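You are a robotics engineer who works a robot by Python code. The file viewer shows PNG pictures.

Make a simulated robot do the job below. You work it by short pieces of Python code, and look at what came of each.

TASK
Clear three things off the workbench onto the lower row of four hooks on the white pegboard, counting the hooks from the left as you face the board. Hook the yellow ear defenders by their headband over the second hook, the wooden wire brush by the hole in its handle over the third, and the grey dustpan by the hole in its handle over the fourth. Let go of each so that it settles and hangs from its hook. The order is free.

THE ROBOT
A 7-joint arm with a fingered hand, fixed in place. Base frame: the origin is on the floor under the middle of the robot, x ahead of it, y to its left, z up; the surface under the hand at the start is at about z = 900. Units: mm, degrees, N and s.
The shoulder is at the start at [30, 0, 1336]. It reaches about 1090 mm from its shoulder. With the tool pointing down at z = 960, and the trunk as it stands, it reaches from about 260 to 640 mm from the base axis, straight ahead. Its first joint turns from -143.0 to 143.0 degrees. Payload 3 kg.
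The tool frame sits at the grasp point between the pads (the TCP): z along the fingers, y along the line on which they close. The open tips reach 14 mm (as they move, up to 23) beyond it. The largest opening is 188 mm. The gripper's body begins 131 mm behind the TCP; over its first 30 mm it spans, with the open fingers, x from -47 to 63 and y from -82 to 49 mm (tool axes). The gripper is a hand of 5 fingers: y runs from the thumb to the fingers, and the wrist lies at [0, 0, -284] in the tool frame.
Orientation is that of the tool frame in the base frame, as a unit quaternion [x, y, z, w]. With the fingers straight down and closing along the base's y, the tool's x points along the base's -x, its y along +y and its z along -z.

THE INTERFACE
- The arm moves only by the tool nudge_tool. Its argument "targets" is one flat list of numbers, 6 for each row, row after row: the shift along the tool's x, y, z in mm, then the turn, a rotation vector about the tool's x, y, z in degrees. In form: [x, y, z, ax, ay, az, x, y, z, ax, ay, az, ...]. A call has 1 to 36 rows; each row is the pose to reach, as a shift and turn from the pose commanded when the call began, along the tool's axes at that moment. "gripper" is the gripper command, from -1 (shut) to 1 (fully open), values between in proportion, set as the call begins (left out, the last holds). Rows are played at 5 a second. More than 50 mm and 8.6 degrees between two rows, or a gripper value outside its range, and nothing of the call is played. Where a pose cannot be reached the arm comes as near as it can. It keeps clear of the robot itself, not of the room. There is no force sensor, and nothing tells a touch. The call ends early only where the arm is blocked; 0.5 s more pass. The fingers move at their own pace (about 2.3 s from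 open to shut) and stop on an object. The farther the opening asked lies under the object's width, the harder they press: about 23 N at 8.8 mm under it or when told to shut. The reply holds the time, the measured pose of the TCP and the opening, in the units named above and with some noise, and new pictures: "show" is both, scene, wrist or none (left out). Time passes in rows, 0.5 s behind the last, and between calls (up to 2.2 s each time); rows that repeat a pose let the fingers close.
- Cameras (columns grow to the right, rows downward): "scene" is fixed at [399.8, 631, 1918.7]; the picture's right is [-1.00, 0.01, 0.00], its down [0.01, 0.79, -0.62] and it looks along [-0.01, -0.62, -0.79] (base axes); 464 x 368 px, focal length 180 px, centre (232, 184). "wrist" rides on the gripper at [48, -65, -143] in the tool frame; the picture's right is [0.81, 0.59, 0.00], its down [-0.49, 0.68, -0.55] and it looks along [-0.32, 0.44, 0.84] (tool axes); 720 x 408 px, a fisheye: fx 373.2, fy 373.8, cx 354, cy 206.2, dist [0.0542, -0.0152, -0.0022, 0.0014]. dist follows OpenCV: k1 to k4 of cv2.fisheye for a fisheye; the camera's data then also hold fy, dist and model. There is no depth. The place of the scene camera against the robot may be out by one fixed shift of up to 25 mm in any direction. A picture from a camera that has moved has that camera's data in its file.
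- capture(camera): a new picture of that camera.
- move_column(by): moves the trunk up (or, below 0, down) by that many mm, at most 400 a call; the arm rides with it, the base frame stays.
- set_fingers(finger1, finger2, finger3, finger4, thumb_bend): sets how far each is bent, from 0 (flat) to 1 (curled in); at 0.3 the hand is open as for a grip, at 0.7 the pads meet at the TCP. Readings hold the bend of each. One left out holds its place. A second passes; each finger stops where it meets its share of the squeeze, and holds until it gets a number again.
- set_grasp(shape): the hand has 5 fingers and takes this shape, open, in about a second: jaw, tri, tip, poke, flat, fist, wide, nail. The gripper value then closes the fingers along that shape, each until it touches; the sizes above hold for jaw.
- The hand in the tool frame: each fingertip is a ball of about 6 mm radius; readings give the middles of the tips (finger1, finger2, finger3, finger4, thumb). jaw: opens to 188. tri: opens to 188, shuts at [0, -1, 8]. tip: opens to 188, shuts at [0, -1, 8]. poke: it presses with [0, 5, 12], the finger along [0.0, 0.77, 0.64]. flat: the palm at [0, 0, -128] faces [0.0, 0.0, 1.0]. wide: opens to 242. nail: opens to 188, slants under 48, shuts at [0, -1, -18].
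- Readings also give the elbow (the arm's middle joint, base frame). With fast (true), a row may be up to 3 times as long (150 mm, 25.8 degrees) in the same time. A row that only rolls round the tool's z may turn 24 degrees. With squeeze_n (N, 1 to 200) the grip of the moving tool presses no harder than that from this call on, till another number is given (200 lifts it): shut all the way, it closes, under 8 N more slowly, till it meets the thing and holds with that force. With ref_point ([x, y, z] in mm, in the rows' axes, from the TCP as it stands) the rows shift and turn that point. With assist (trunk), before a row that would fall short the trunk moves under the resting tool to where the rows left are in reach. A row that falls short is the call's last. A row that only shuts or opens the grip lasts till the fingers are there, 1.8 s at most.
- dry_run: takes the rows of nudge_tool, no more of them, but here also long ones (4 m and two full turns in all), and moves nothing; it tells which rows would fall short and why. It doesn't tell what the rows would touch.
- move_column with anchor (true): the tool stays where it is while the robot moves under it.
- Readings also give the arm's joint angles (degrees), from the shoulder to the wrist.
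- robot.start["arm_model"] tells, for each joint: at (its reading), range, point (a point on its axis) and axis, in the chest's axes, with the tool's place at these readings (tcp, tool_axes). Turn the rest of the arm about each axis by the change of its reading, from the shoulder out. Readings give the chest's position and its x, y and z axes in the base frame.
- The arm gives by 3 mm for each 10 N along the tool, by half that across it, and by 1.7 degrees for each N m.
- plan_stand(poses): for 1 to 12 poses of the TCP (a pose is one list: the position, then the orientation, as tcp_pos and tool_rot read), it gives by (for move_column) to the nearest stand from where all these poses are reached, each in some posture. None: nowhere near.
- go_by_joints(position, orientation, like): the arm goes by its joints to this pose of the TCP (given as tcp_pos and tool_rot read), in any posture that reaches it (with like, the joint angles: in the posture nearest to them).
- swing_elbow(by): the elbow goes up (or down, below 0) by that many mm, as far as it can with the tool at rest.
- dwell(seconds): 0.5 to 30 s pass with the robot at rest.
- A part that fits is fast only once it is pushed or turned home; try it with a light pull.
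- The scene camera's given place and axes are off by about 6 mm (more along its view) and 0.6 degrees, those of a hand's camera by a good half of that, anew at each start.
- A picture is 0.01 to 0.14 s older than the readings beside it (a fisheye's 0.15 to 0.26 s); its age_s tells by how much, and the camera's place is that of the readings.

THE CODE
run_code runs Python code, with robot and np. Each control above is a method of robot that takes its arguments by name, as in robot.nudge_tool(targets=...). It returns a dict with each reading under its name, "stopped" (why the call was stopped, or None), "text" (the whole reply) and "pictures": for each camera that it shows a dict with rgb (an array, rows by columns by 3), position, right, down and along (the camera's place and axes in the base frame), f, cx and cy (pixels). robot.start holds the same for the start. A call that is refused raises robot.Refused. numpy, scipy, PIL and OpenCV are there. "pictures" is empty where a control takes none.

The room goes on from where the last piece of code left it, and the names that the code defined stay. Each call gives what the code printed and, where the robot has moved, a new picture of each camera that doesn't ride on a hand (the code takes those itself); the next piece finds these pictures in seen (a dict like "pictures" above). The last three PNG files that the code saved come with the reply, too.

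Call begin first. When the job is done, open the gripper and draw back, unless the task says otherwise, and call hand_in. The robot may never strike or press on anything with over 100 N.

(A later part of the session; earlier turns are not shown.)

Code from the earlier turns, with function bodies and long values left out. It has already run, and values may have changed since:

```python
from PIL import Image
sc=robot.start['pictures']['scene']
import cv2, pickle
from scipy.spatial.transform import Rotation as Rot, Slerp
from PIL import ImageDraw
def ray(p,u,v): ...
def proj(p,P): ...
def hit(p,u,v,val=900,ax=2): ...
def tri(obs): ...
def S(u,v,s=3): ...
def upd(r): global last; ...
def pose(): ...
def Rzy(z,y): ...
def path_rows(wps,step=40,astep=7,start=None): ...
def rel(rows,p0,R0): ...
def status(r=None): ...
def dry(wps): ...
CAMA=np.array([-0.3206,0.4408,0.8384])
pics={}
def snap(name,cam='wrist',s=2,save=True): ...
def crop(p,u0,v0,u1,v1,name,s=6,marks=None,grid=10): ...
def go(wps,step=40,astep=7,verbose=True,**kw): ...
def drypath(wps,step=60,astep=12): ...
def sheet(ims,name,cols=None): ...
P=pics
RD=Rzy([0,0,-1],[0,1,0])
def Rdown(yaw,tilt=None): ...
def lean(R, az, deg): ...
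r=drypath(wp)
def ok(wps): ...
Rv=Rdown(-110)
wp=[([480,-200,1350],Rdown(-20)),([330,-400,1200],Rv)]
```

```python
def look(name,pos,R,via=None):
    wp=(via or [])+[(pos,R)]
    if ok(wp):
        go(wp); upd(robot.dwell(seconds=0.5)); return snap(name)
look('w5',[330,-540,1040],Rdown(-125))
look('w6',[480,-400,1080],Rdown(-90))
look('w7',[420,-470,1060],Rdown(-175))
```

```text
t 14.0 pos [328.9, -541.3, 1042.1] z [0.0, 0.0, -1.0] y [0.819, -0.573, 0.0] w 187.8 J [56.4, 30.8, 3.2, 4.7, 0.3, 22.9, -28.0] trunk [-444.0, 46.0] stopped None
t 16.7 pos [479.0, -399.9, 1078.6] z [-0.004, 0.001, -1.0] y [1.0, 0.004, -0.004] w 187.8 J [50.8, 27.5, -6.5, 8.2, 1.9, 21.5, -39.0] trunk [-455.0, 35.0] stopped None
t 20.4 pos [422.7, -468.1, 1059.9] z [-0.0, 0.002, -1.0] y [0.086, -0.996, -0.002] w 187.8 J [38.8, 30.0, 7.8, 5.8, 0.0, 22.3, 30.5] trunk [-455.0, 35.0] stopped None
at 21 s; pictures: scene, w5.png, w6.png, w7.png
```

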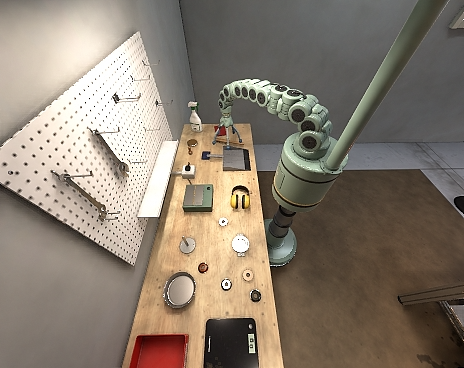

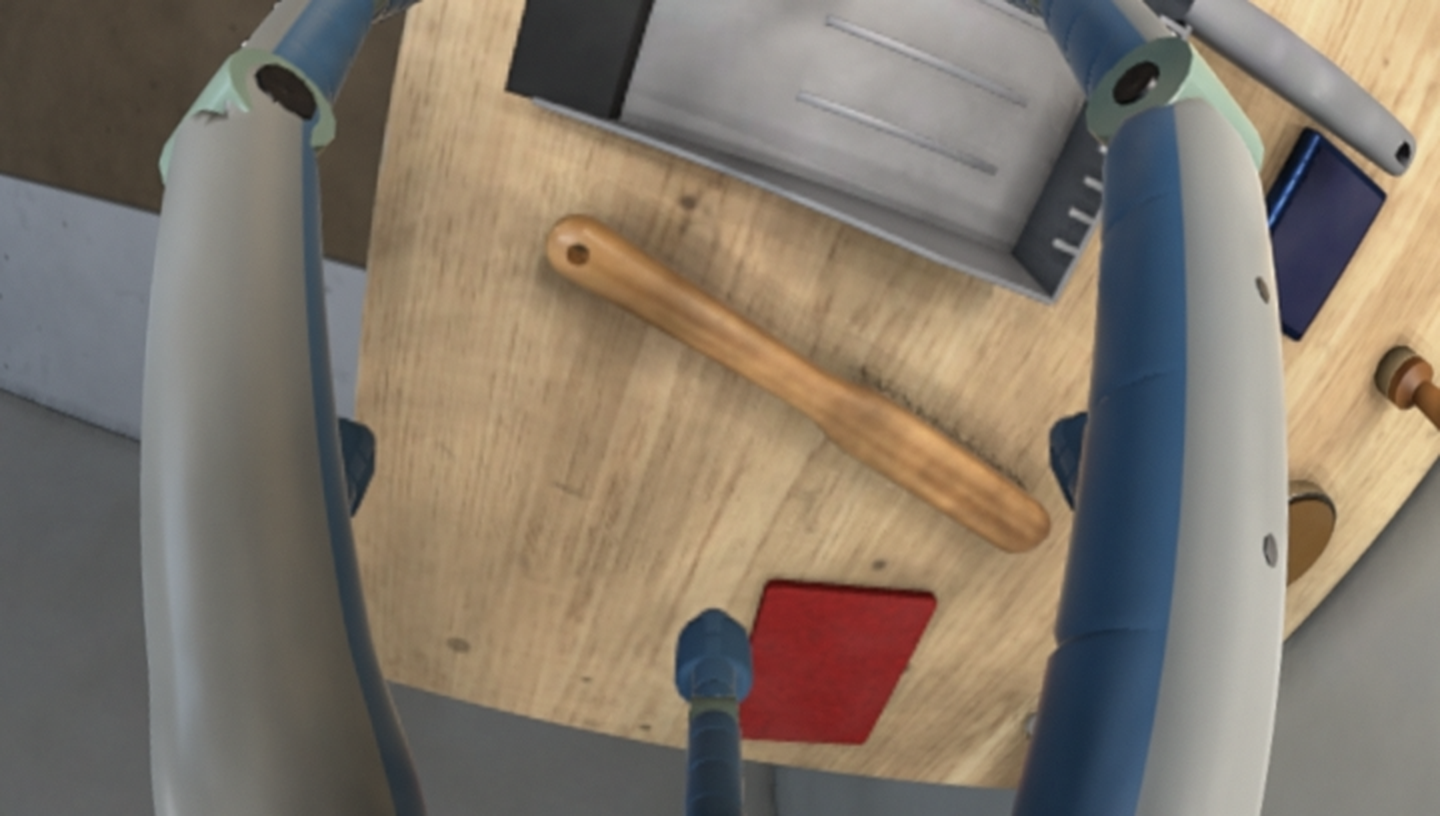

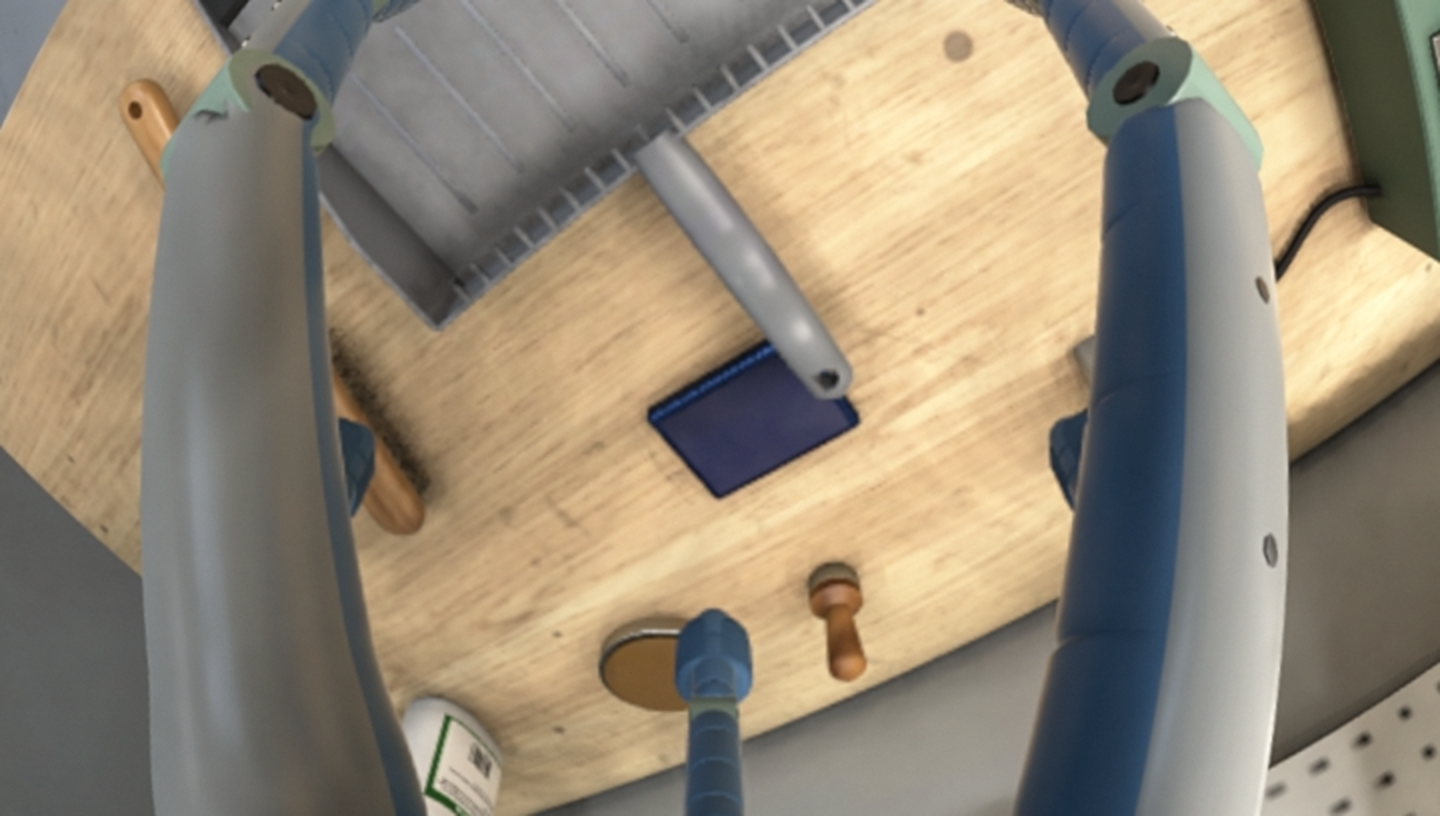

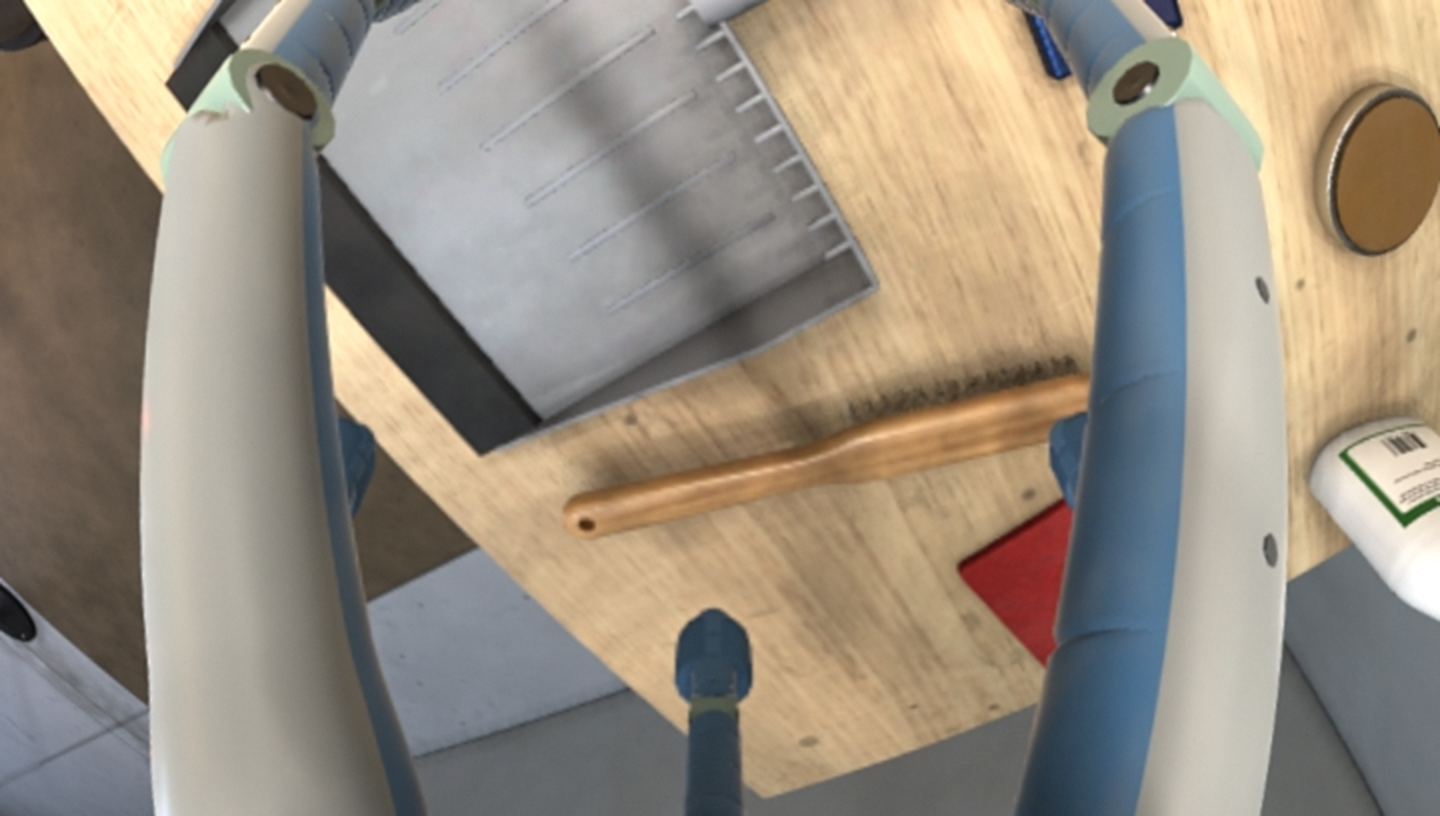

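```python
sheet([crop('w4',232,140,272,180,None,11),crop('w5',268,104,308,144,None,11),crop('w7',274,238,314,278,None,11),
       crop('w4',490,160,530,200,None,11),crop('w5',675,52,715,92,None,11),crop('w6',392,165,432,205,None,11)],'a',3)
```

```text
at 21 s; pictures: a.png
```

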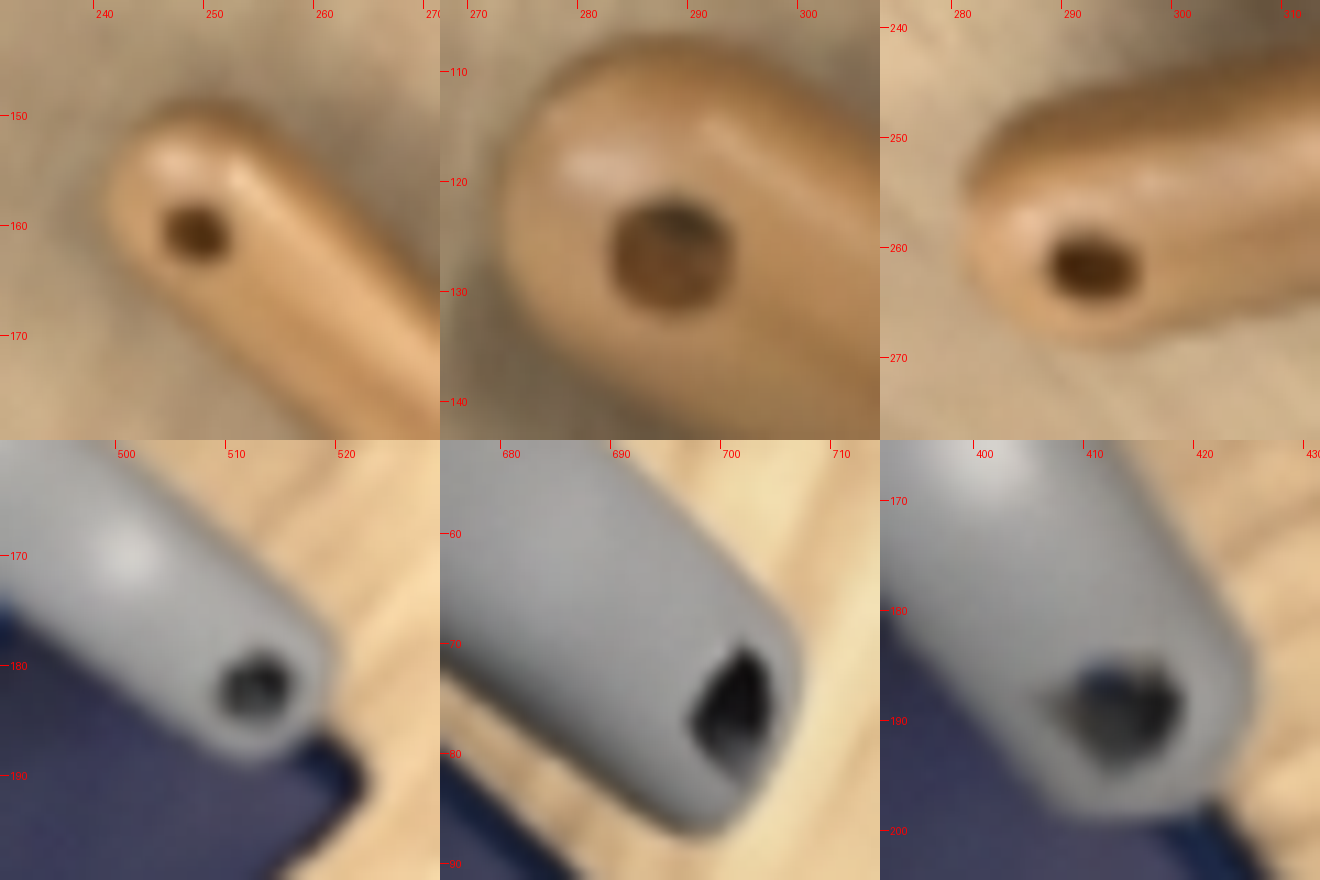

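```python
def H(u,v): return ((u+.5)/2-.5,(v+.5)/2-.5)
print('brush hole',tri([(P['w4'],249.3,160.8),(P['w5'],288.6,126.7),(P['w7'],292.9,261.9),(P['w6'],*H(135,109))]))
print('pan hole',tri([(P['w4'],512.9,182.0),(P['w5'],701.3,76.5),(P['w6'],413.6,189.3)]))
print('pan corner back top -y',tri([(P['w4'],*H(766,405)),(P['w5'],*H(1054,302)),(P['w6'],*H(440,328)),(P['w7'],*H(877,287))]))
print('pan corner front -y',tri([(P['w4'],*H(482,210)),(P['w5'],*H(506,90)),(P['w7'],*H(481,456))]))
print('knot',tri([(P['w4'],*H(571,299)),(P['w5'],*H(688,202)),(P['w7'],*H(630,419))]))
print('knot2',tri([(P['w4'],*H(654,545)),(P['w5'],*H(878,565)),(P['w7'],*H(1029,494))]))
print('knot3',tri([(P['w4'],*H(1044,118)),(P['w6'],*H(958,46))]))
print('handle root',tri([(P['w4'],*H(886,259)),(P['w6'],*H(655,143))]))
print('brush end',tri([(P['w4'],*H(756,551)),(P['w5'],*H(1040,543)),(P['w6'],*H(410,531))]))
print('pad corner',tri([(P['w4'],*H(964,463)),(P['w6'],*H(721,498))]))
```

```text
brush hole (array([ 289. , -571.9,  935.1]), [[-0.2, 0.4], [-0.5, 1.5], [-1.8, 0.5], [2.3, 0.2]])
pan hole (array([ 566.7, -402. ,  960. ]), [[-0.7, 1.1], [-0.1, -0.4], [1.3, -0.9]])
pan corner back top -y (array([ 459. , -525.7,  943.6]), [[0.1, 1.9], [-1.4, 0.0], [2.3, 0.7], [-3.4, -0.1]])
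pan corner front -y (array([ 242.8, -530.9,  893.3]), [[-0.7, 0.2], [1.0, 1.4], [-1.1, -1.0]])
knot (array([ 323.6, -554.1,  891.2]), [[0.3, 0.1], [-0.6, 1.0], [-0.7, -0.6]])
knot2 (array([ 487.1, -712.1,  890.4]), [[0.3, 0.9], [-0.4, -0.2], [-0.8, -0.6]])
knot3 (array([ 497. , -279.4,  894.6]), [[-0.8, 0.3], [1.2, -0.1]])
handle root (array([ 449.7, -402.1,  957.4]), [[-0.2, 0.3], [0.4, -0.3]])
brush end (array([ 531.6, -636.6,  935.8]), [[-0.7, 0.7], [0.6, -1.0], [0.3, 0.0]])
pad corner (array([ 621.3, -494.5,  916.3]), [[0.0, 0.4], [0.1, -0.6]])
at 21 s; pictures: none, as the robot has not moved
```

```python
np.set_printoptions(precision=3, suppress=True, linewidth=150)
for i in range(5):
    r=upd(robot.dwell(seconds=0.5)); p=robot.capture(camera='wrist')['pictures']['wrist']
    print(r['tcp_pos'],r['tool_rot'],p['position'],p['along'],p['right'],r['joint angles'])
for k,p in pics.items():
    if 'tcp' in p:
        t,R=p['tcp']; print(k,R.inv().apply(p['position']-t),R.inv().apply(p['along']),R.inv().apply(p['right']))
```

```text
[422.8, -468.4, 1059.8] [0.999, 0.044, 0.0, -0.001] [ 463.5 -399.  1202.8] [-0.281 -0.466 -0.839] [ 0.858 -0.514 -0.001] [38.8, 30.0, 7.8, 5.8, 0.1, 22.3, 30.4]
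[422.8, -468.4, 1059.8] [0.999, 0.044, 0.0, -0.001] [ 463.5 -399.1 1202.8] [-0.281 -0.466 -0.839] [ 0.858 -0.514 -0.001] [38.8, 30.0, 7.8, 5.8, 0.1, 22.3, 30.4]
[422.8, -468.4, 1059.8] [0.999, 0.044, 0.0, -0.001] [ 463.5 -399.  1202.8] [-0.281 -0.466 -0.839] [ 0.858 -0.514 -0.001] [38.8, 30.0, 7.8, 5.8, 0.1, 22.4, 30.4]
[422.8, -468.4, 1059.8] [0.999, 0.044, 0.0, -0.001] [ 463.5 -399.1 1202.8] [-0.281 -0.466 -0.839] [ 0.858 -0.514 -0.001] [38.8, 30.0, 7.8, 5.8, 0.1, 22.4, 30.4]
[422.8, -468.4, 1059.8] [0.999, 0.044, 0.0, -0.001] [ 463.5 -399.1 1202.8] [-0.281 -0.466 -0.839] [ 0.858 -0.514 -0.001] [38.8, 30.0, 7.8, 5.8, 0.1, 22.3, 30.4]
w1 [  46.726  -66.104 -143.904] [-0.321  0.442  0.837] [ 0.808  0.589 -0.002]
w2 [  48.276  -65.477 -142.869] [-0.325  0.44   0.837] [0.807 0.59  0.003]
w3 [  46.671  -65.008 -142.192] [-0.32   0.441  0.839] [0.809 0.587 0.001]
w4 [  47.056  -65.56  -143.264] [-0.32   0.44   0.839] [0.81  0.586 0.001]
w5 [  47.2    -65.114 -143.3  ] [-0.321  0.441  0.838] [0.808 0.589 0.   ]
w6 [  46.981  -65.91  -143.255] [-0.32   0.444  0.837] [ 0.809  0.588 -0.003]
w7 [  46.648  -65.739 -142.765] [-0.321  0.441  0.838] [0.809 0.588 0.   ]
at 23 s; pictures: scene
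```

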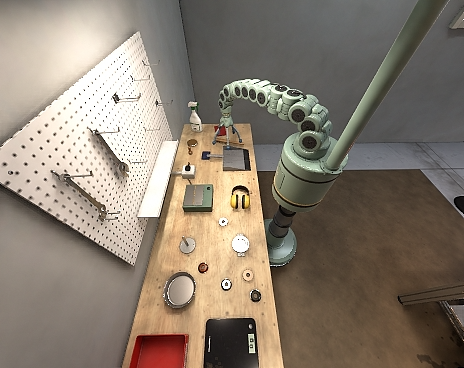

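```python
look('w8',[400,-230,1100],Rdown(-175))
look('w9',[330,-170,1100],Rdown(-90))
look('w10',[330,-190,1080],Rdown(0))
look('w11',[400,-150,1100],Rdown(70))
```

```text
t 25.4 pos [400.2, -231.7, 1097.2] z [0.002, -0.002, -1.0] y [0.084, -0.996, 0.002] w 187.8 J [30.7, 18.1, 1.9, 25.7, -5.9, 7.6, 56.7] trunk [-465.0, 25.0] stopped None
t 29.0 pos [329.5, -167.7, 1102.0] z [0.007, -0.004, -1.0] y [1.0, 0.006, 0.007] w 187.8 J [28.6, 15.1, 2.0, 32.6, -39.1, 1.6, 7.3] trunk [-465.0, 25.0] stopped None
t 32.4 pos [330.9, -191.1, 1079.8] z [-0.002, 0.002, -1.0] y [0.0, 1.0, 0.002] w 187.8 J [28.0, 16.7, 11.7, 31.1, -78.5, 5.0, -58.2] trunk [-465.0, 25.0] stopped None
t 35.6 pos [399.3, -150.5, 1099.3] z [-0.002, 0.003, -1.0] y [-0.939, 0.344, 0.003] w 187.8 J [7.2, 15.7, 25.6, 27.3, -73.1, 11.3, -139.5] trunk [-465.0, 25.0] stopped None
at 36 s; pictures: scene, w9.png, w10.png, w11.png
```

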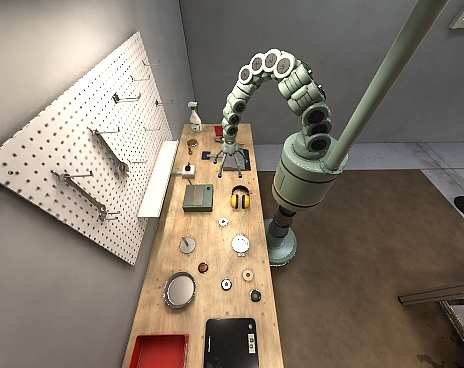

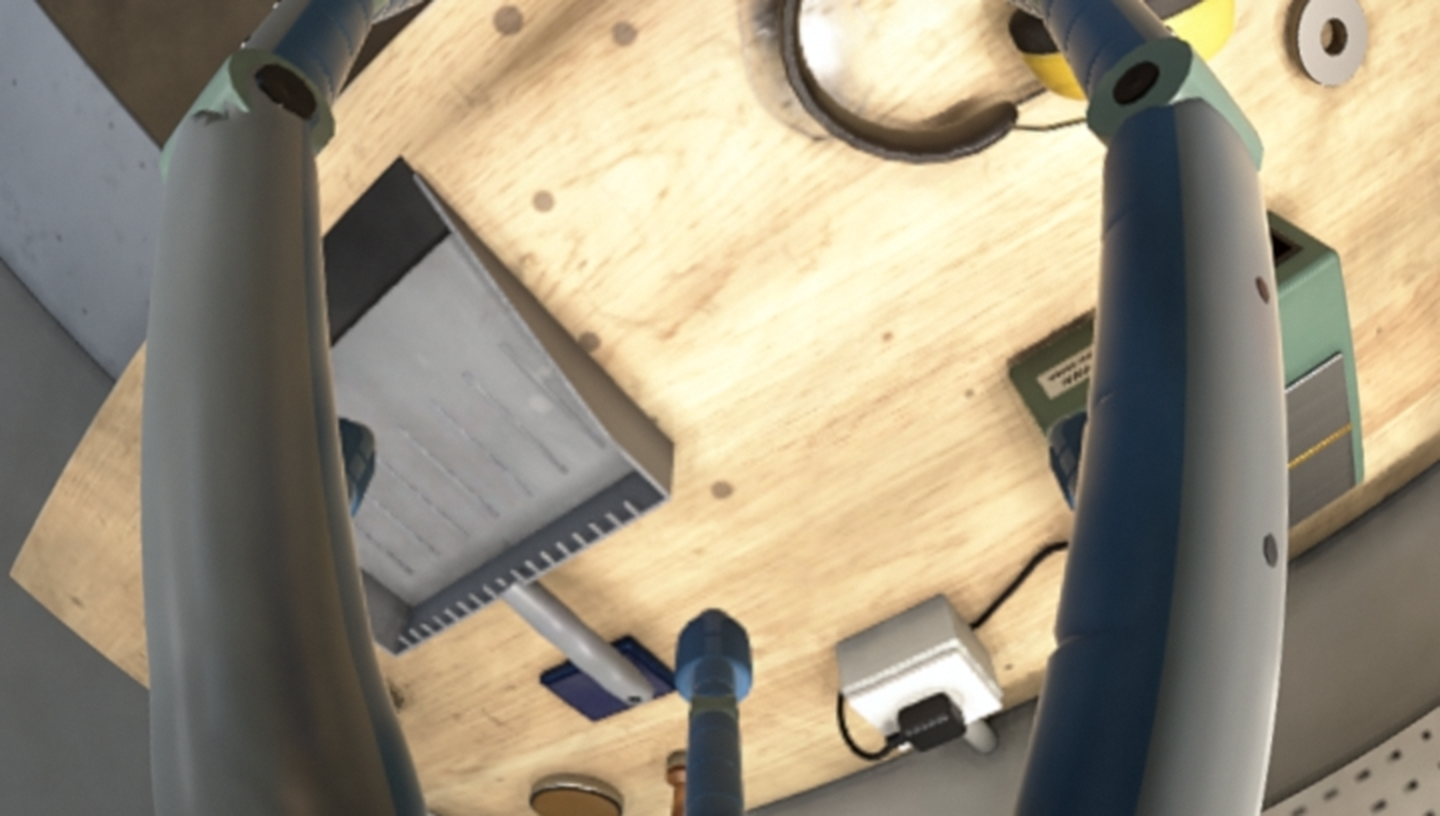

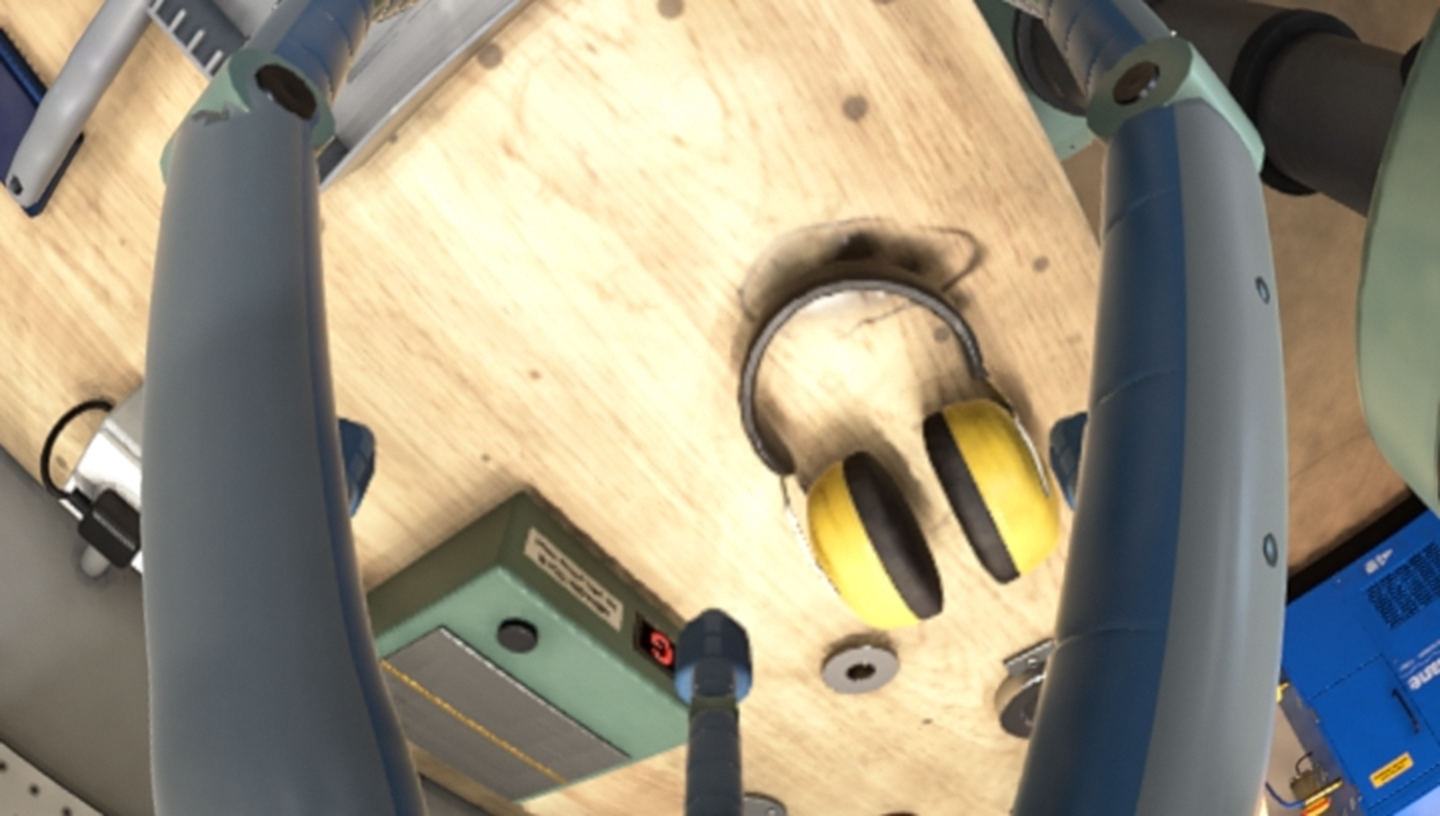

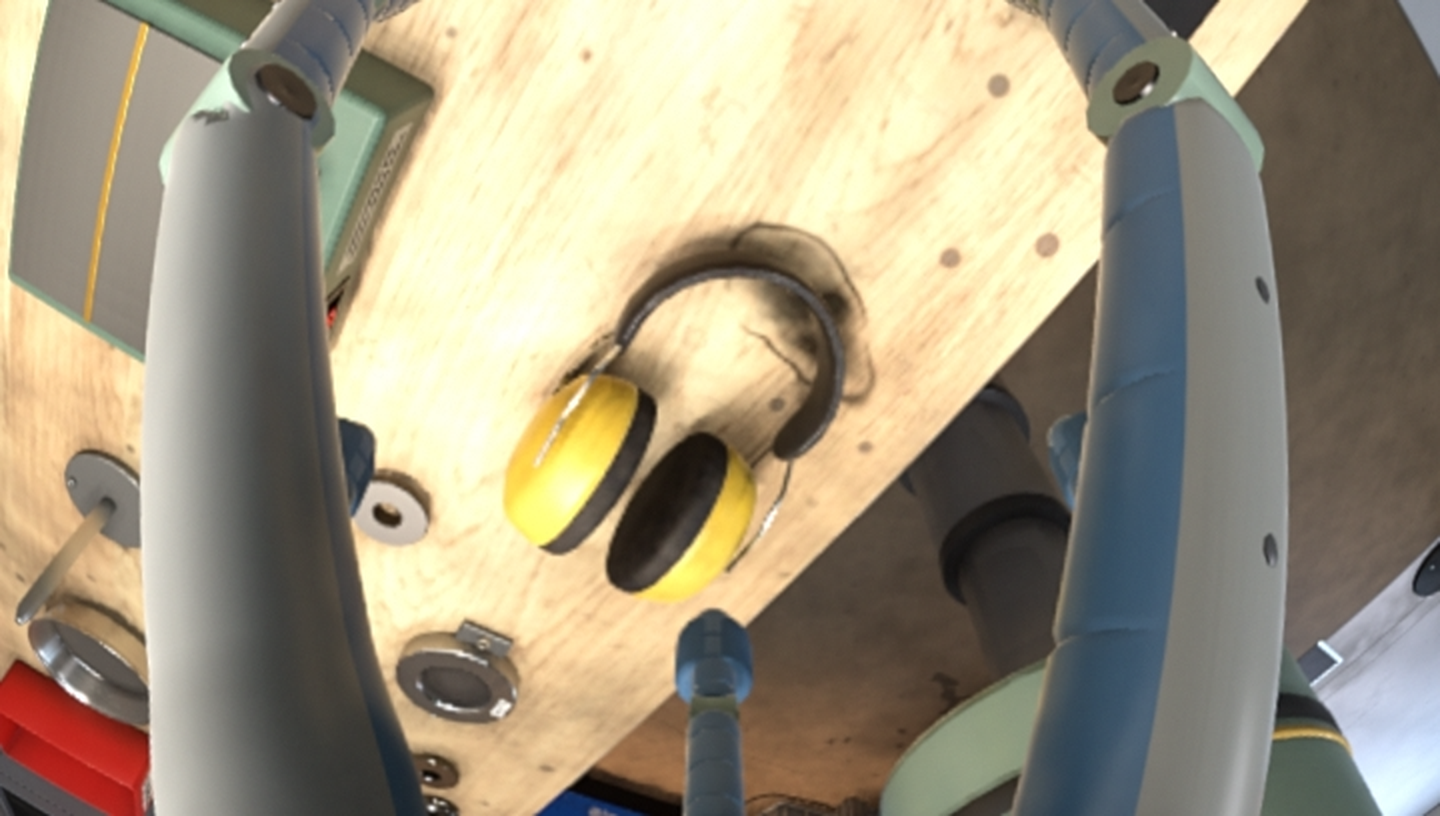

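```python
from scipy.optimize import least_squares
fm=np.ones((408,720),np.uint8)
for poly in ([(110,0),(215,0),(175,70),(175,200),(195,215),(195,260),(220,408),(65,408),(62,220),(72,70)],[(495,0),(575,0),(640,70),(652,220),(640,408),(498,408),(520,260),(515,205),(538,195),(538,60)],[(332,300),(382,300),(382,408),(332,408)]):
    cv2.fillPoly(fm,[np.array(poly,np.int32)],0)
fm[:3]=0; fm[-3:]=0; fm[:,:3]=0; fm[:,-3:]=0
def ortho(p,x0,x1,y0,y1,z,res=1.0):
    xs=np.arange(x0,x1,res); ys=np.arange(y0,y1,res)
    X,Y=np.meshgrid(xs,ys); Pts=np.stack([X,Y,np.full_like(X,z,dtype=float)],-1)
    uv=proj(p,Pts).astype(np.float32)
    im=cv2.remap(p['rgb'],uv[...,0],uv[...,1],cv2.INTER_CUBIC)
    m=cv2.remap(fm,uv[...,0],uv[...,1],cv2.INTER_NEAREST)
    dist=np.linalg.norm(Pts-p['position'],axis=-1)
    return im,m,dist
names=['w4','w5','w6','w7','w8','w9','w10','w11']
X0,X1,Y0,Y1,Z0=215,800,-850,250,893.
O={}
for n in names:
    im,m,dist=ortho(pics[n],X0,X1,Y0,Y1,Z0)
    g=im[...,2].astype(np.float32); g=cv2.GaussianBlur(g,(0,0),1.0)-cv2.GaussianBlur(g,(0,0),6)
    hsv=cv2.cvtColor(im,cv2.COLOR_RGB2HSV)
    wood=((im[...,0].astype(int)-im[...,2]>15)&(hsv[...,1]<130)&(hsv[...,2]>90)).astype(np.uint8)
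    m=m*(dist<560)*wood
    O[n]=(g,cv2.erode(m.astype(np.uint8),np.ones((37,37),np.uint8)))
matches=[]
hw=16; sr=9
for i,a in enumerate(names):
    for b in names[i+1:]:
        ga,ma=O[a]; gb,mb=O[b]; mm=ma*mb
        mm[:30]=0;mm[-30:]=0;mm[:,:30]=0;mm[:,-30:]=0
        if mm.sum()<100: continue
        pts=cv2.goodFeaturesToTrack(ga,60,0.02,14,mask=mm,blockSize=9)
        if pts is None: continue
        cnt=0
        for x,y in pts[:,0].astype(int):
            T=ga[y-hw:y+hw+1,x-hw:x+hw+1]; I=gb[y-hw-sr:y+hw+sr+1,x-hw-sr:x+hw+sr+1]
            c=cv2.matchTemplate(I,T,cv2.TM_CCOEFF_NORMED); _,mx,_,(cx,cy)=cv2.minMaxLoc(c)
            if mx<0.8 or cx in(0,2*sr) or cy in (0,2*sr): continue
            dx=(c[cy,cx-1]-c[cy,cx+1])/(2*(c[cy,cx-1]-2*mx+c[cy,cx+1])); dy=(c[cy-1,cx]-c[cy+1,cx])/(2*(c[cy-1,cx]-2*mx+c[cy+1,cx]))
            A=np.array([X0+x,Y0+y,Z0]); B=A+[cx+dx-sr,cy+dy-sr,0]
            matches.append((a,proj(pics[a],A),b,proj(pics[b],B))); cnt+=1
        print(a,b,cnt,end='; ')
def corr(p,c):
    q=dict(p); M=np.stack([p['right'],p['down'],p['along']],1); M=Rot.from_matrix(M).as_matrix()
    M2=M@Rot.from_rotvec(np.radians(c[3:6])).as_matrix()
    q['position']=np.array(p['position'])+M@c[:3]; q['right'],q['down'],q['along']=M2.T
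    return q
def camdir(p,uv):
    q=dict(p,position=np.zeros(3),right=[1,0,0],down=[0,1,0],along=[0,0,1]); return ray(q,*uv)[1]
DA=np.array([camdir(pics[m[0]],m[1]) for m in matches]); DB=np.array([camdir(pics[m[2]],m[3]) for m in matches])
IA=np.array([names.index(m[0]) for m in matches]); IB=np.array([names.index(m[2]) for m in matches])
def res(c):
    qs=[corr(pics[n],c) for n in names]
    Ms=np.array([np.stack([q['right'],q['down'],q['along']],1) for q in qs]); Os=np.array([q['position'] for q in qs])
    def h(I,D):
        d=np.einsum('nij,nj->ni',Ms[I],D); o=Os[I]; return o+d*((c[6]-o[:,2])/d[:,2])[:,None]
    return np.r_[(h(IA,DA)-h(IB,DB))[:,:2].ravel(),c[:3]/3*.5,c[3:6]/.4*.5]
c0=np.r_[np.zeros(6),893]
s=least_squares(res,c0,loss='soft_l1',f_scale=.5)
print('\n',len(matches),s.x,np.median(np.abs(res(c0))),np.median(np.abs(res(s.x))))
print(np.sqrt(np.diag(np.linalg.inv(s.jac.T@s.jac)))*.4)
```

```text
w4 w5 16; w4 w6 28; w4 w7 20; w4 w8 8; w4 w9 7; w5 w6 38; w5 w7 56; w5 w8 3; w6 w7 31; w6 w8 30; w6 w9 20; w6 w10 9; w8 w9 51; w8 w10 39; w8 w11 28; w9 w10 56; w9 w11 42; w10 w11 43; 
 525 [   1.081   81.437 -118.989   -0.181   -0.354    0.373 1043.201] 2.3238527515338774 0.37251570194897
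[0.069 2.645 4.065 0.012 0.01  0.01  4.838]
at 36 s; pictures: none, as the robot has not moved
```

```python
def res(c):
    qs=[corr(pics[n],c) for n in names]
    Ms=np.array([np.stack([q['right'],q['down'],q['along']],1) for q in qs]); Os=np.array([q['position'] for q in qs])
    def h(I,D):
        d=np.einsum('nij,nj->ni',Ms[I],D); o=Os[I]; return o+d*((c[6]-o[:,2])/d[:,2])[:,None]
    A=h(IA,DA); B=h(IB,DB); sc_=(np.linalg.norm(A-Os[IA],axis=1)+np.linalg.norm(B-Os[IB],axis=1))/2/373
    tz=c[:3]@np.array([0,-.545,.838])
    return np.r_[((A-B)[:,:2]/sc_[:,None]).ravel(),c[:3]/3*.5,c[3:6]/.4*.5,tz*20]
s=least_squares(res,c0,loss='soft_l1',f_scale=.5)
print(len(matches),s.x,np.median(np.abs(res(c0))),np.median(np.abs(res(s.x))))
print(np.sqrt(np.diag(np.linalg.inv(s.jac.T@s.jac)))*.4)
rr=res(s.x)[:2*len(matches)].reshape(-1,2)
for i,a in enumerate(names):
    for j,b in enumerate(names):
        k=(IA==i)&(IB==j)
        if k.sum()>5: print(a,b,np.median(rr[k],0),np.std(rr[k],0))
```

```text
525 [  0.588   2.85    1.851  -0.137  -0.246   0.255 899.067] 2.2329805112524186 0.4944913785750619
[0.094 0.086 0.058 0.017 0.014 0.013 0.097]
w4 w5 [-0.111  0.296] [0.185 1.092]
w4 w6 [-0.79   0.278] [0.232 0.205]
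w4 w7 [-0.106  0.085] [0.149 0.293]
w4 w8 [-2.46   0.416] [0.061 0.158]
w4 w9 [-1.546  1.21 ] [0.08  0.117]
w5 w6 [-0.673 -0.398] [0.169 0.361]
w5 w7 [-0.131 -0.683] [0.121 0.297]
w6 w7 [ 0.538 -0.562] [0.127 0.529]
w6 w8 [-1.282 -0.033] [0.374 0.25 ]
w6 w9 [-0.972  0.951] [0.111 0.251]
w6 w10 [-0.411  0.648] [0.075 0.14 ]
w8 w9 [0.683 0.844] [0.143 0.306]
w8 w10 [1.209 0.078] [0.171 0.5  ]
w8 w11 [1.056 0.119] [0.107 0.145]
w9 w10 [ 0.316 -0.376] [0.207 0.336]
w9 w11 [ 0.373 -0.592] [0.13  0.273]
w10 w11 [ 0.117 -0.122] [0.274 0.434]
at 36 s; pictures: none, as the robot has not moved
```

```python
UA=np.array([m[1] for m in matches]); UB=np.array([m[3] for m in matches])
def camdirs(uv,f=373.2,fy=373.8,cx=354,cy=206.2,k=(0.0542,-0.0152,-0.0022,0.0014)):
    xd=(uv[:,0]-cx)/f; yd=(uv[:,1]-cy)/fy; td=np.hypot(xd,yd); t=td.copy()
    for _ in range(8):
        t-=(t*(1+k[0]*t**2+k[1]*t**4+k[2]*t**6+k[3]*t**8)-td)/(1+3*k[0]*t**2+5*k[1]*t**4+7*k[2]*t**6+9*k[3]*t**8)
    s_=np.sin(t)/np.maximum(td,1e-9); return np.stack([xd*s_,yd*s_,np.cos(t)],1)
def res2(c,intr=1,per=0,tilt=0):
    kw=dict(f=373.2+c[7]*intr,fy=373.8+c[7]*intr,cx=354+c[8]*intr,cy=206.2+c[9]*intr)
    DA=camdirs(UA,**kw); DB=camdirs(UB,**kw)
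    e=c[10:].reshape(-1,6)
    qs=[corr(corr(pics[n],c),e[i]*per) for i,n in enumerate(names)]
    Ms=np.array([np.stack([q['right'],q['down'],q['along']],1) for q in qs]); Os=np.array([q['position'] for q in qs])
    def h(I,D):
        d=np.einsum('nij,nj->ni',Ms[I],D); o=Os[I]; return o+d*((c[6]-o[:,2])/d[:,2])[:,None]
    A=h(IA,DA); B=h(IB,DB); sc_=(np.linalg.norm(A-Os[IA],axis=1)+np.linalg.norm(B-Os[IB],axis=1))/2/373
    tz=c[:3]@np.array([0,-.545,.838])
    return np.r_[((A-B)[:,:2]/sc_[:,None]).ravel(),c[:3]/3*.5,c[3:6]/.4*.5,tz*20,c[7:10]*.1,(e[:,:3]/.5).ravel(),(e[:,3:]/.1).ravel()]
for intr,per in ((1,0),(0,1),(1,1)):
    s2=least_squares(res2,np.r_[s.x,np.zeros(3+6*len(names))],loss='soft_l1',f_scale=.5,args=(intr,per))
    print(intr,per,s2.x[:10],np.median(np.abs(s2.fun[:2*len(matches)])))
    if per: print(s2.x[10:].reshape(-1,6))
```

```text
1 0 [  0.547   2.898   1.882   0.118  -0.168   0.285 900.457  -0.74    0.508  -2.211] 0.4584909738444969
0 1 [  0.663   3.334   2.168  -0.079  -0.318   0.457 899.476   0.     -0.      0.   ] 0.10663611228547629
[[ 0.1    0.214  0.051 -0.034  0.016  0.022]
 [ 0.107 -0.272  0.085  0.024  0.016 -0.017]
 [-0.05   0.067 -0.101  0.022 -0.063 -0.051]
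 [ 0.059  0.114 -0.016 -0.019  0.036  0.031]
 [-0.674  0.156  0.19  -0.063 -0.058 -0.002]
 [ 0.107 -0.364 -0.134  0.027  0.045  0.027]
 [-0.052  0.052  0.173 -0.01   0.019 -0.08 ]
 [-0.008 -0.117 -0.289  0.035 -0.06   0.037]]
1 1 [  0.456   3.278   2.132  -0.018  -0.491   0.443 899.559  -0.085  -1.309  -0.501] 0.10391902436986797
[[ 0.081  0.199  0.039 -0.03   0.011  0.027]
 [ 0.125 -0.292  0.089  0.017  0.013 -0.025]
 [-0.059  0.076 -0.092  0.024 -0.059 -0.039]
 [ 0.06   0.127 -0.037 -0.02   0.037  0.039]
 [-0.593  0.134  0.213 -0.067 -0.063 -0.019]
 [ 0.104 -0.341 -0.133  0.034  0.045  0.036]
 [-0.052  0.052  0.187 -0.009  0.026 -0.063]
 [-0.001 -0.11  -0.28   0.033 -0.054  0.039]]
at 36 s; pictures: none, as the robot has not moved
```

```python
CAL=np.array([0.66,3.3,2.17,-0.08,-0.32,0.46])
raw={k:v for k,v in pics.items()}
for k in raw: pics[k]=corr(raw[k],CAL)
def snap(name,cam='wrist',s=2,save=True):
    p=dict(robot.capture(camera=cam)['pictures'][cam]); p['tcp']=pose(); raw[name]=p
    if cam=='wrist': p=corr(p,CAL)
    pics[name]=p
    if save:
        im=Image.fromarray(p['rgb']); im.resize((im.width*s,im.height*s),Image.LANCZOS).save(name+'.png')
    return p
np.set_printoptions(precision=1, suppress=True, linewidth=150)
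print('brush hole',tri([(P['w4'],249.3,160.8),(P['w5'],288.6,126.7),(P['w7'],292.9,261.9),(P['w6'],*H(135,109))]))
print('pan hole',tri([(P['w4'],512.9,182.0),(P['w5'],701.3,76.5),(P['w6'],413.6,189.3),(P['w9'],*H(634,699)),(P['w10'],*H(15,185))]))
print('pan corner back top -y',tri([(P['w4'],*H(766,405)),(P['w5'],*H(1054,302)),(P['w6'],*H(440,328)),(P['w7'],*H(877,287))]))
print('pan corner back top +y',tri([(P['w4'],*H(1018,91)),(P['w9'],*H(669,496))]))
print('pan corner front -y',tri([(P['w4'],*H(482,210)),(P['w5'],*H(506,90)),(P['w7'],*H(481,456))]),hit(P['w9'],*H(402,156),901))
print('handle root',tri([(P['w4'],*H(886,259)),(P['w6'],*H(655,143))]))
print('brush end',tri([(P['w4'],*H(756,551)),(P['w5'],*H(1040,543)),(P['w6'],*H(410,531))]))
print('h3 root',tri([(P['w1'],311,140.5),(P['w2'],395.5,284.5)]))
print('h3 bend',tri([(P['w1'],340.5,134.5),(P['w2'],429.5,297)]))
print('h3 tip',tri([(P['w1'],335.5,144.5),(P['w2'],427,309)]))
print('h2 root',tri([(P['w1'],411,257.3),(P['w3'],299,231.7)]))
print('h2 bend',tri([(P['w1'],446,266),(P['w3'],329.5,241)]))
print('h2 tip',tri([(P['w1'],444,278),(P['w3'],322,257)]))
def topview(n,x0,x1,y0,y1,z,s=3,grid=20):
    im,_,_=ortho(pics[n],x0,x1,y0,y1,z,1/s); im=Image.fromarray(im[::-1].copy()); d=ImageDraw.Draw(im)
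    for x in range(int(x0//grid+1)*grid,x1,grid): d.line([(x-x0)*s,0,(x-x0)*s,8],fill='red'); d.text(((x-x0)*s+2,8),str(x),fill='red')
    for y in range(int(y0//grid+1)*grid,y1,grid): d.line([0,(y1-y)*s,8,(y1-y)*s],fill='red'); d.text((10,(y1-y)*s-5),str(y),fill='red')
    return im
sheet([topview('w10',230,440,-170,70,948),topview('w11',230,440,-170,70,948)],'a')
sheet([topview('w5',260,560,-680,-500,941,4),topview('w7',260,560,-680,-500,941,4)],'b',1)
```

```text
brush hole (array([ 289.8, -572.8,  938.3]), [[0.2, -0.1], [-0.3, -0.6], [0.3, -0.1], [-0.4, 0.3]])
pan hole (array([ 570.3, -407.6,  958.9]), [[-0.1, 0.8], [0.0, -1.0], [-0.9, -0.1], [0.2, -0.2], [0.1, 0.6]])
pan corner back top -y (array([ 458.8, -529.1,  945.7]), [[0.1, 1.2], [-0.8, -1.8], [-0.9, 0.3], [-0.0, -1.3]])
pan corner back top +y (array([ 455.3, -288.4,  945.8]), [[0.4, 0.2], [-0.4, -0.3]])
pan corner front -y (array([ 244.7, -531.4,  899.8]), [[-0.6, 0.4], [0.6, -0.6], [-0.0, -0.3]]) [ 242.9 -289.7  901. ]
handle root (array([ 453.7, -406.5,  953.3]), [[0.5, -0.7], [-1.0, 0.8]])
brush end (array([ 534.6, -645.1,  932. ]), [[-0.3, 0.5], [0.1, -1.5], [-0.1, 0.6]])
h3 root (array([ 824.5, -133.5, 1377.7]), [[0.3, -0.1], [-0.2, 0.1]])
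h3 bend (array([ 753.1, -134.4, 1381.4]), [[0.7, -0.4], [-0.5, 0.3]])
h3 tip (array([ 745.8, -134. , 1397.9]), [[0.4, -0.2], [-0.3, 0.2]])
h2 root (array([ 828.7,   99.2, 1377.2]), [[-0.0, 0.2], [0.1, -0.3]])
h2 bend (array([ 757.9,   99.7, 1380. ]), [[-0.1, 0.4], [0.1, -0.6]])
h2 tip (array([ 749.2,   99. , 1398.6]), [[-0.1, 0.4], [0.1, -0.6]])
at 36 s; pictures: a.png, b.png
```

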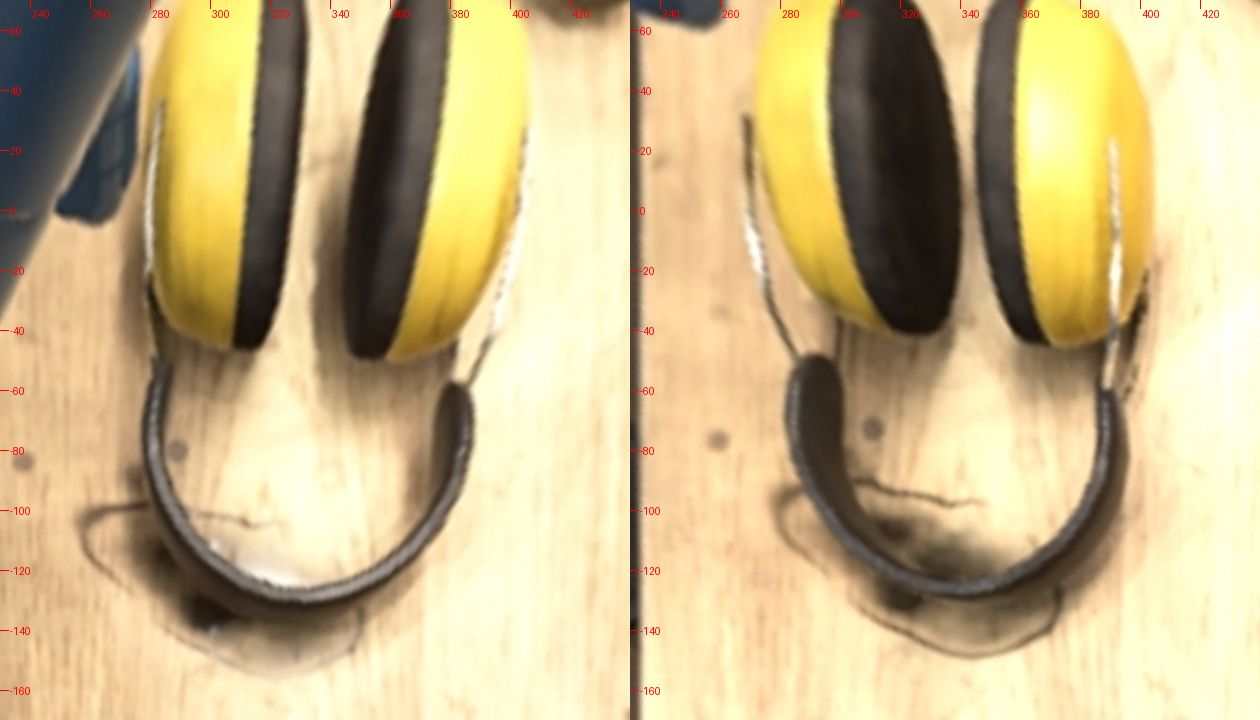

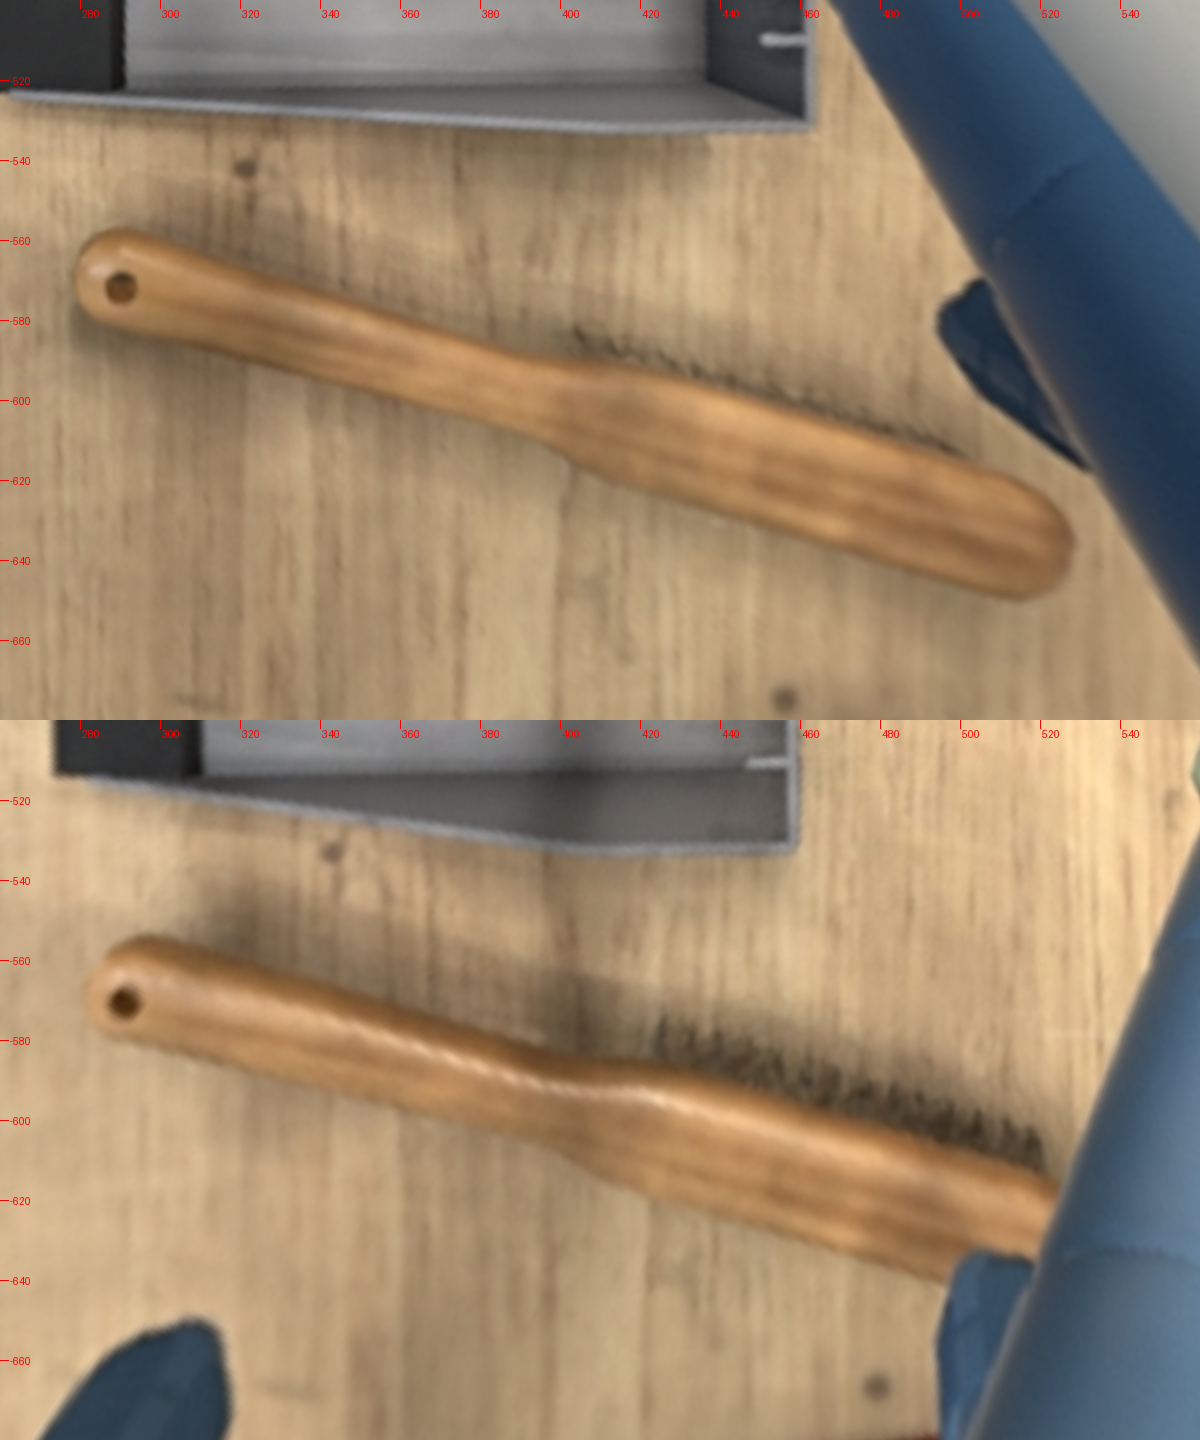

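```python
print('shelf back-left',tri([(P['w1'],*H(1003,455)),(P['w3'],*H(895,402))]),tri([(P['w1'],*H(1003,455)),(P['w3'],*H(895,402)),(sc,*S(415,650))]))
for z in (1160,1170,1180):
  print(z,'w3',hit(P['w3'],*H(895,402),z),hit(P['w3'],*H(985,405),z),'w2',hit(P['w2'],*H(815,232),z),hit(P['w2'],*H(908,212),z))
print(hit(P['w2'],*H(815,232),828,0),hit(P['w2'],*H(768,0),828,0),hit(P['w2'],*H(62,668),828,0))
print([hit(P['w2'],*a,828,0) for a in [(268.5,150),(282,162.5)]],[hit(P['w2'],*a,1381,2) for a in [(297,145),(312,161.5)]])
sheet([crop('w2',380,80,500,180,None,6),crop('w3',430,150,530,230,None,6)],'a')
```

```text
shelf back-left (array([ 828.6,  254.2, 1187.6]), [[0.1, -0.2], [-0.1, 0.2]]) (array([ 816.6,  243. , 1196.4]), [[1.4, 0.0], [-0.4, -0.4], [-0.5, -0.2]])
1160 w3 [ 864.8  284.5 1160. ] [ 775.3  285.2 1160. ] w2 [ 854.5 -272.9 1160. ] [ 758.5 -273.3 1160. ]
1170 w3 [ 851.5  273.3 1170. ] [ 764.9  274.1 1170. ] w2 [ 842.5 -278.7 1170. ] [ 749.2 -279.1 1170. ]
1180 w3 [ 838.2  262.2 1180. ] [ 754.4  262.9 1180. ] w2 [ 830.5 -284.5 1180. ] [ 739.8 -284.9 1180. ]
[ 828.  -285.7 1182.1] [ 828.  -437.1 1083.7] [ 828.  -466.8 1698.1]
[array([ 828. , -397.4, 1376.2]), array([ 828. , -375.4, 1374.5])] [array([ 744.8, -397.9, 1381. ]), array([ 744.2, -375.8, 1381. ])]
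at 36 s; pictures: a.png
```

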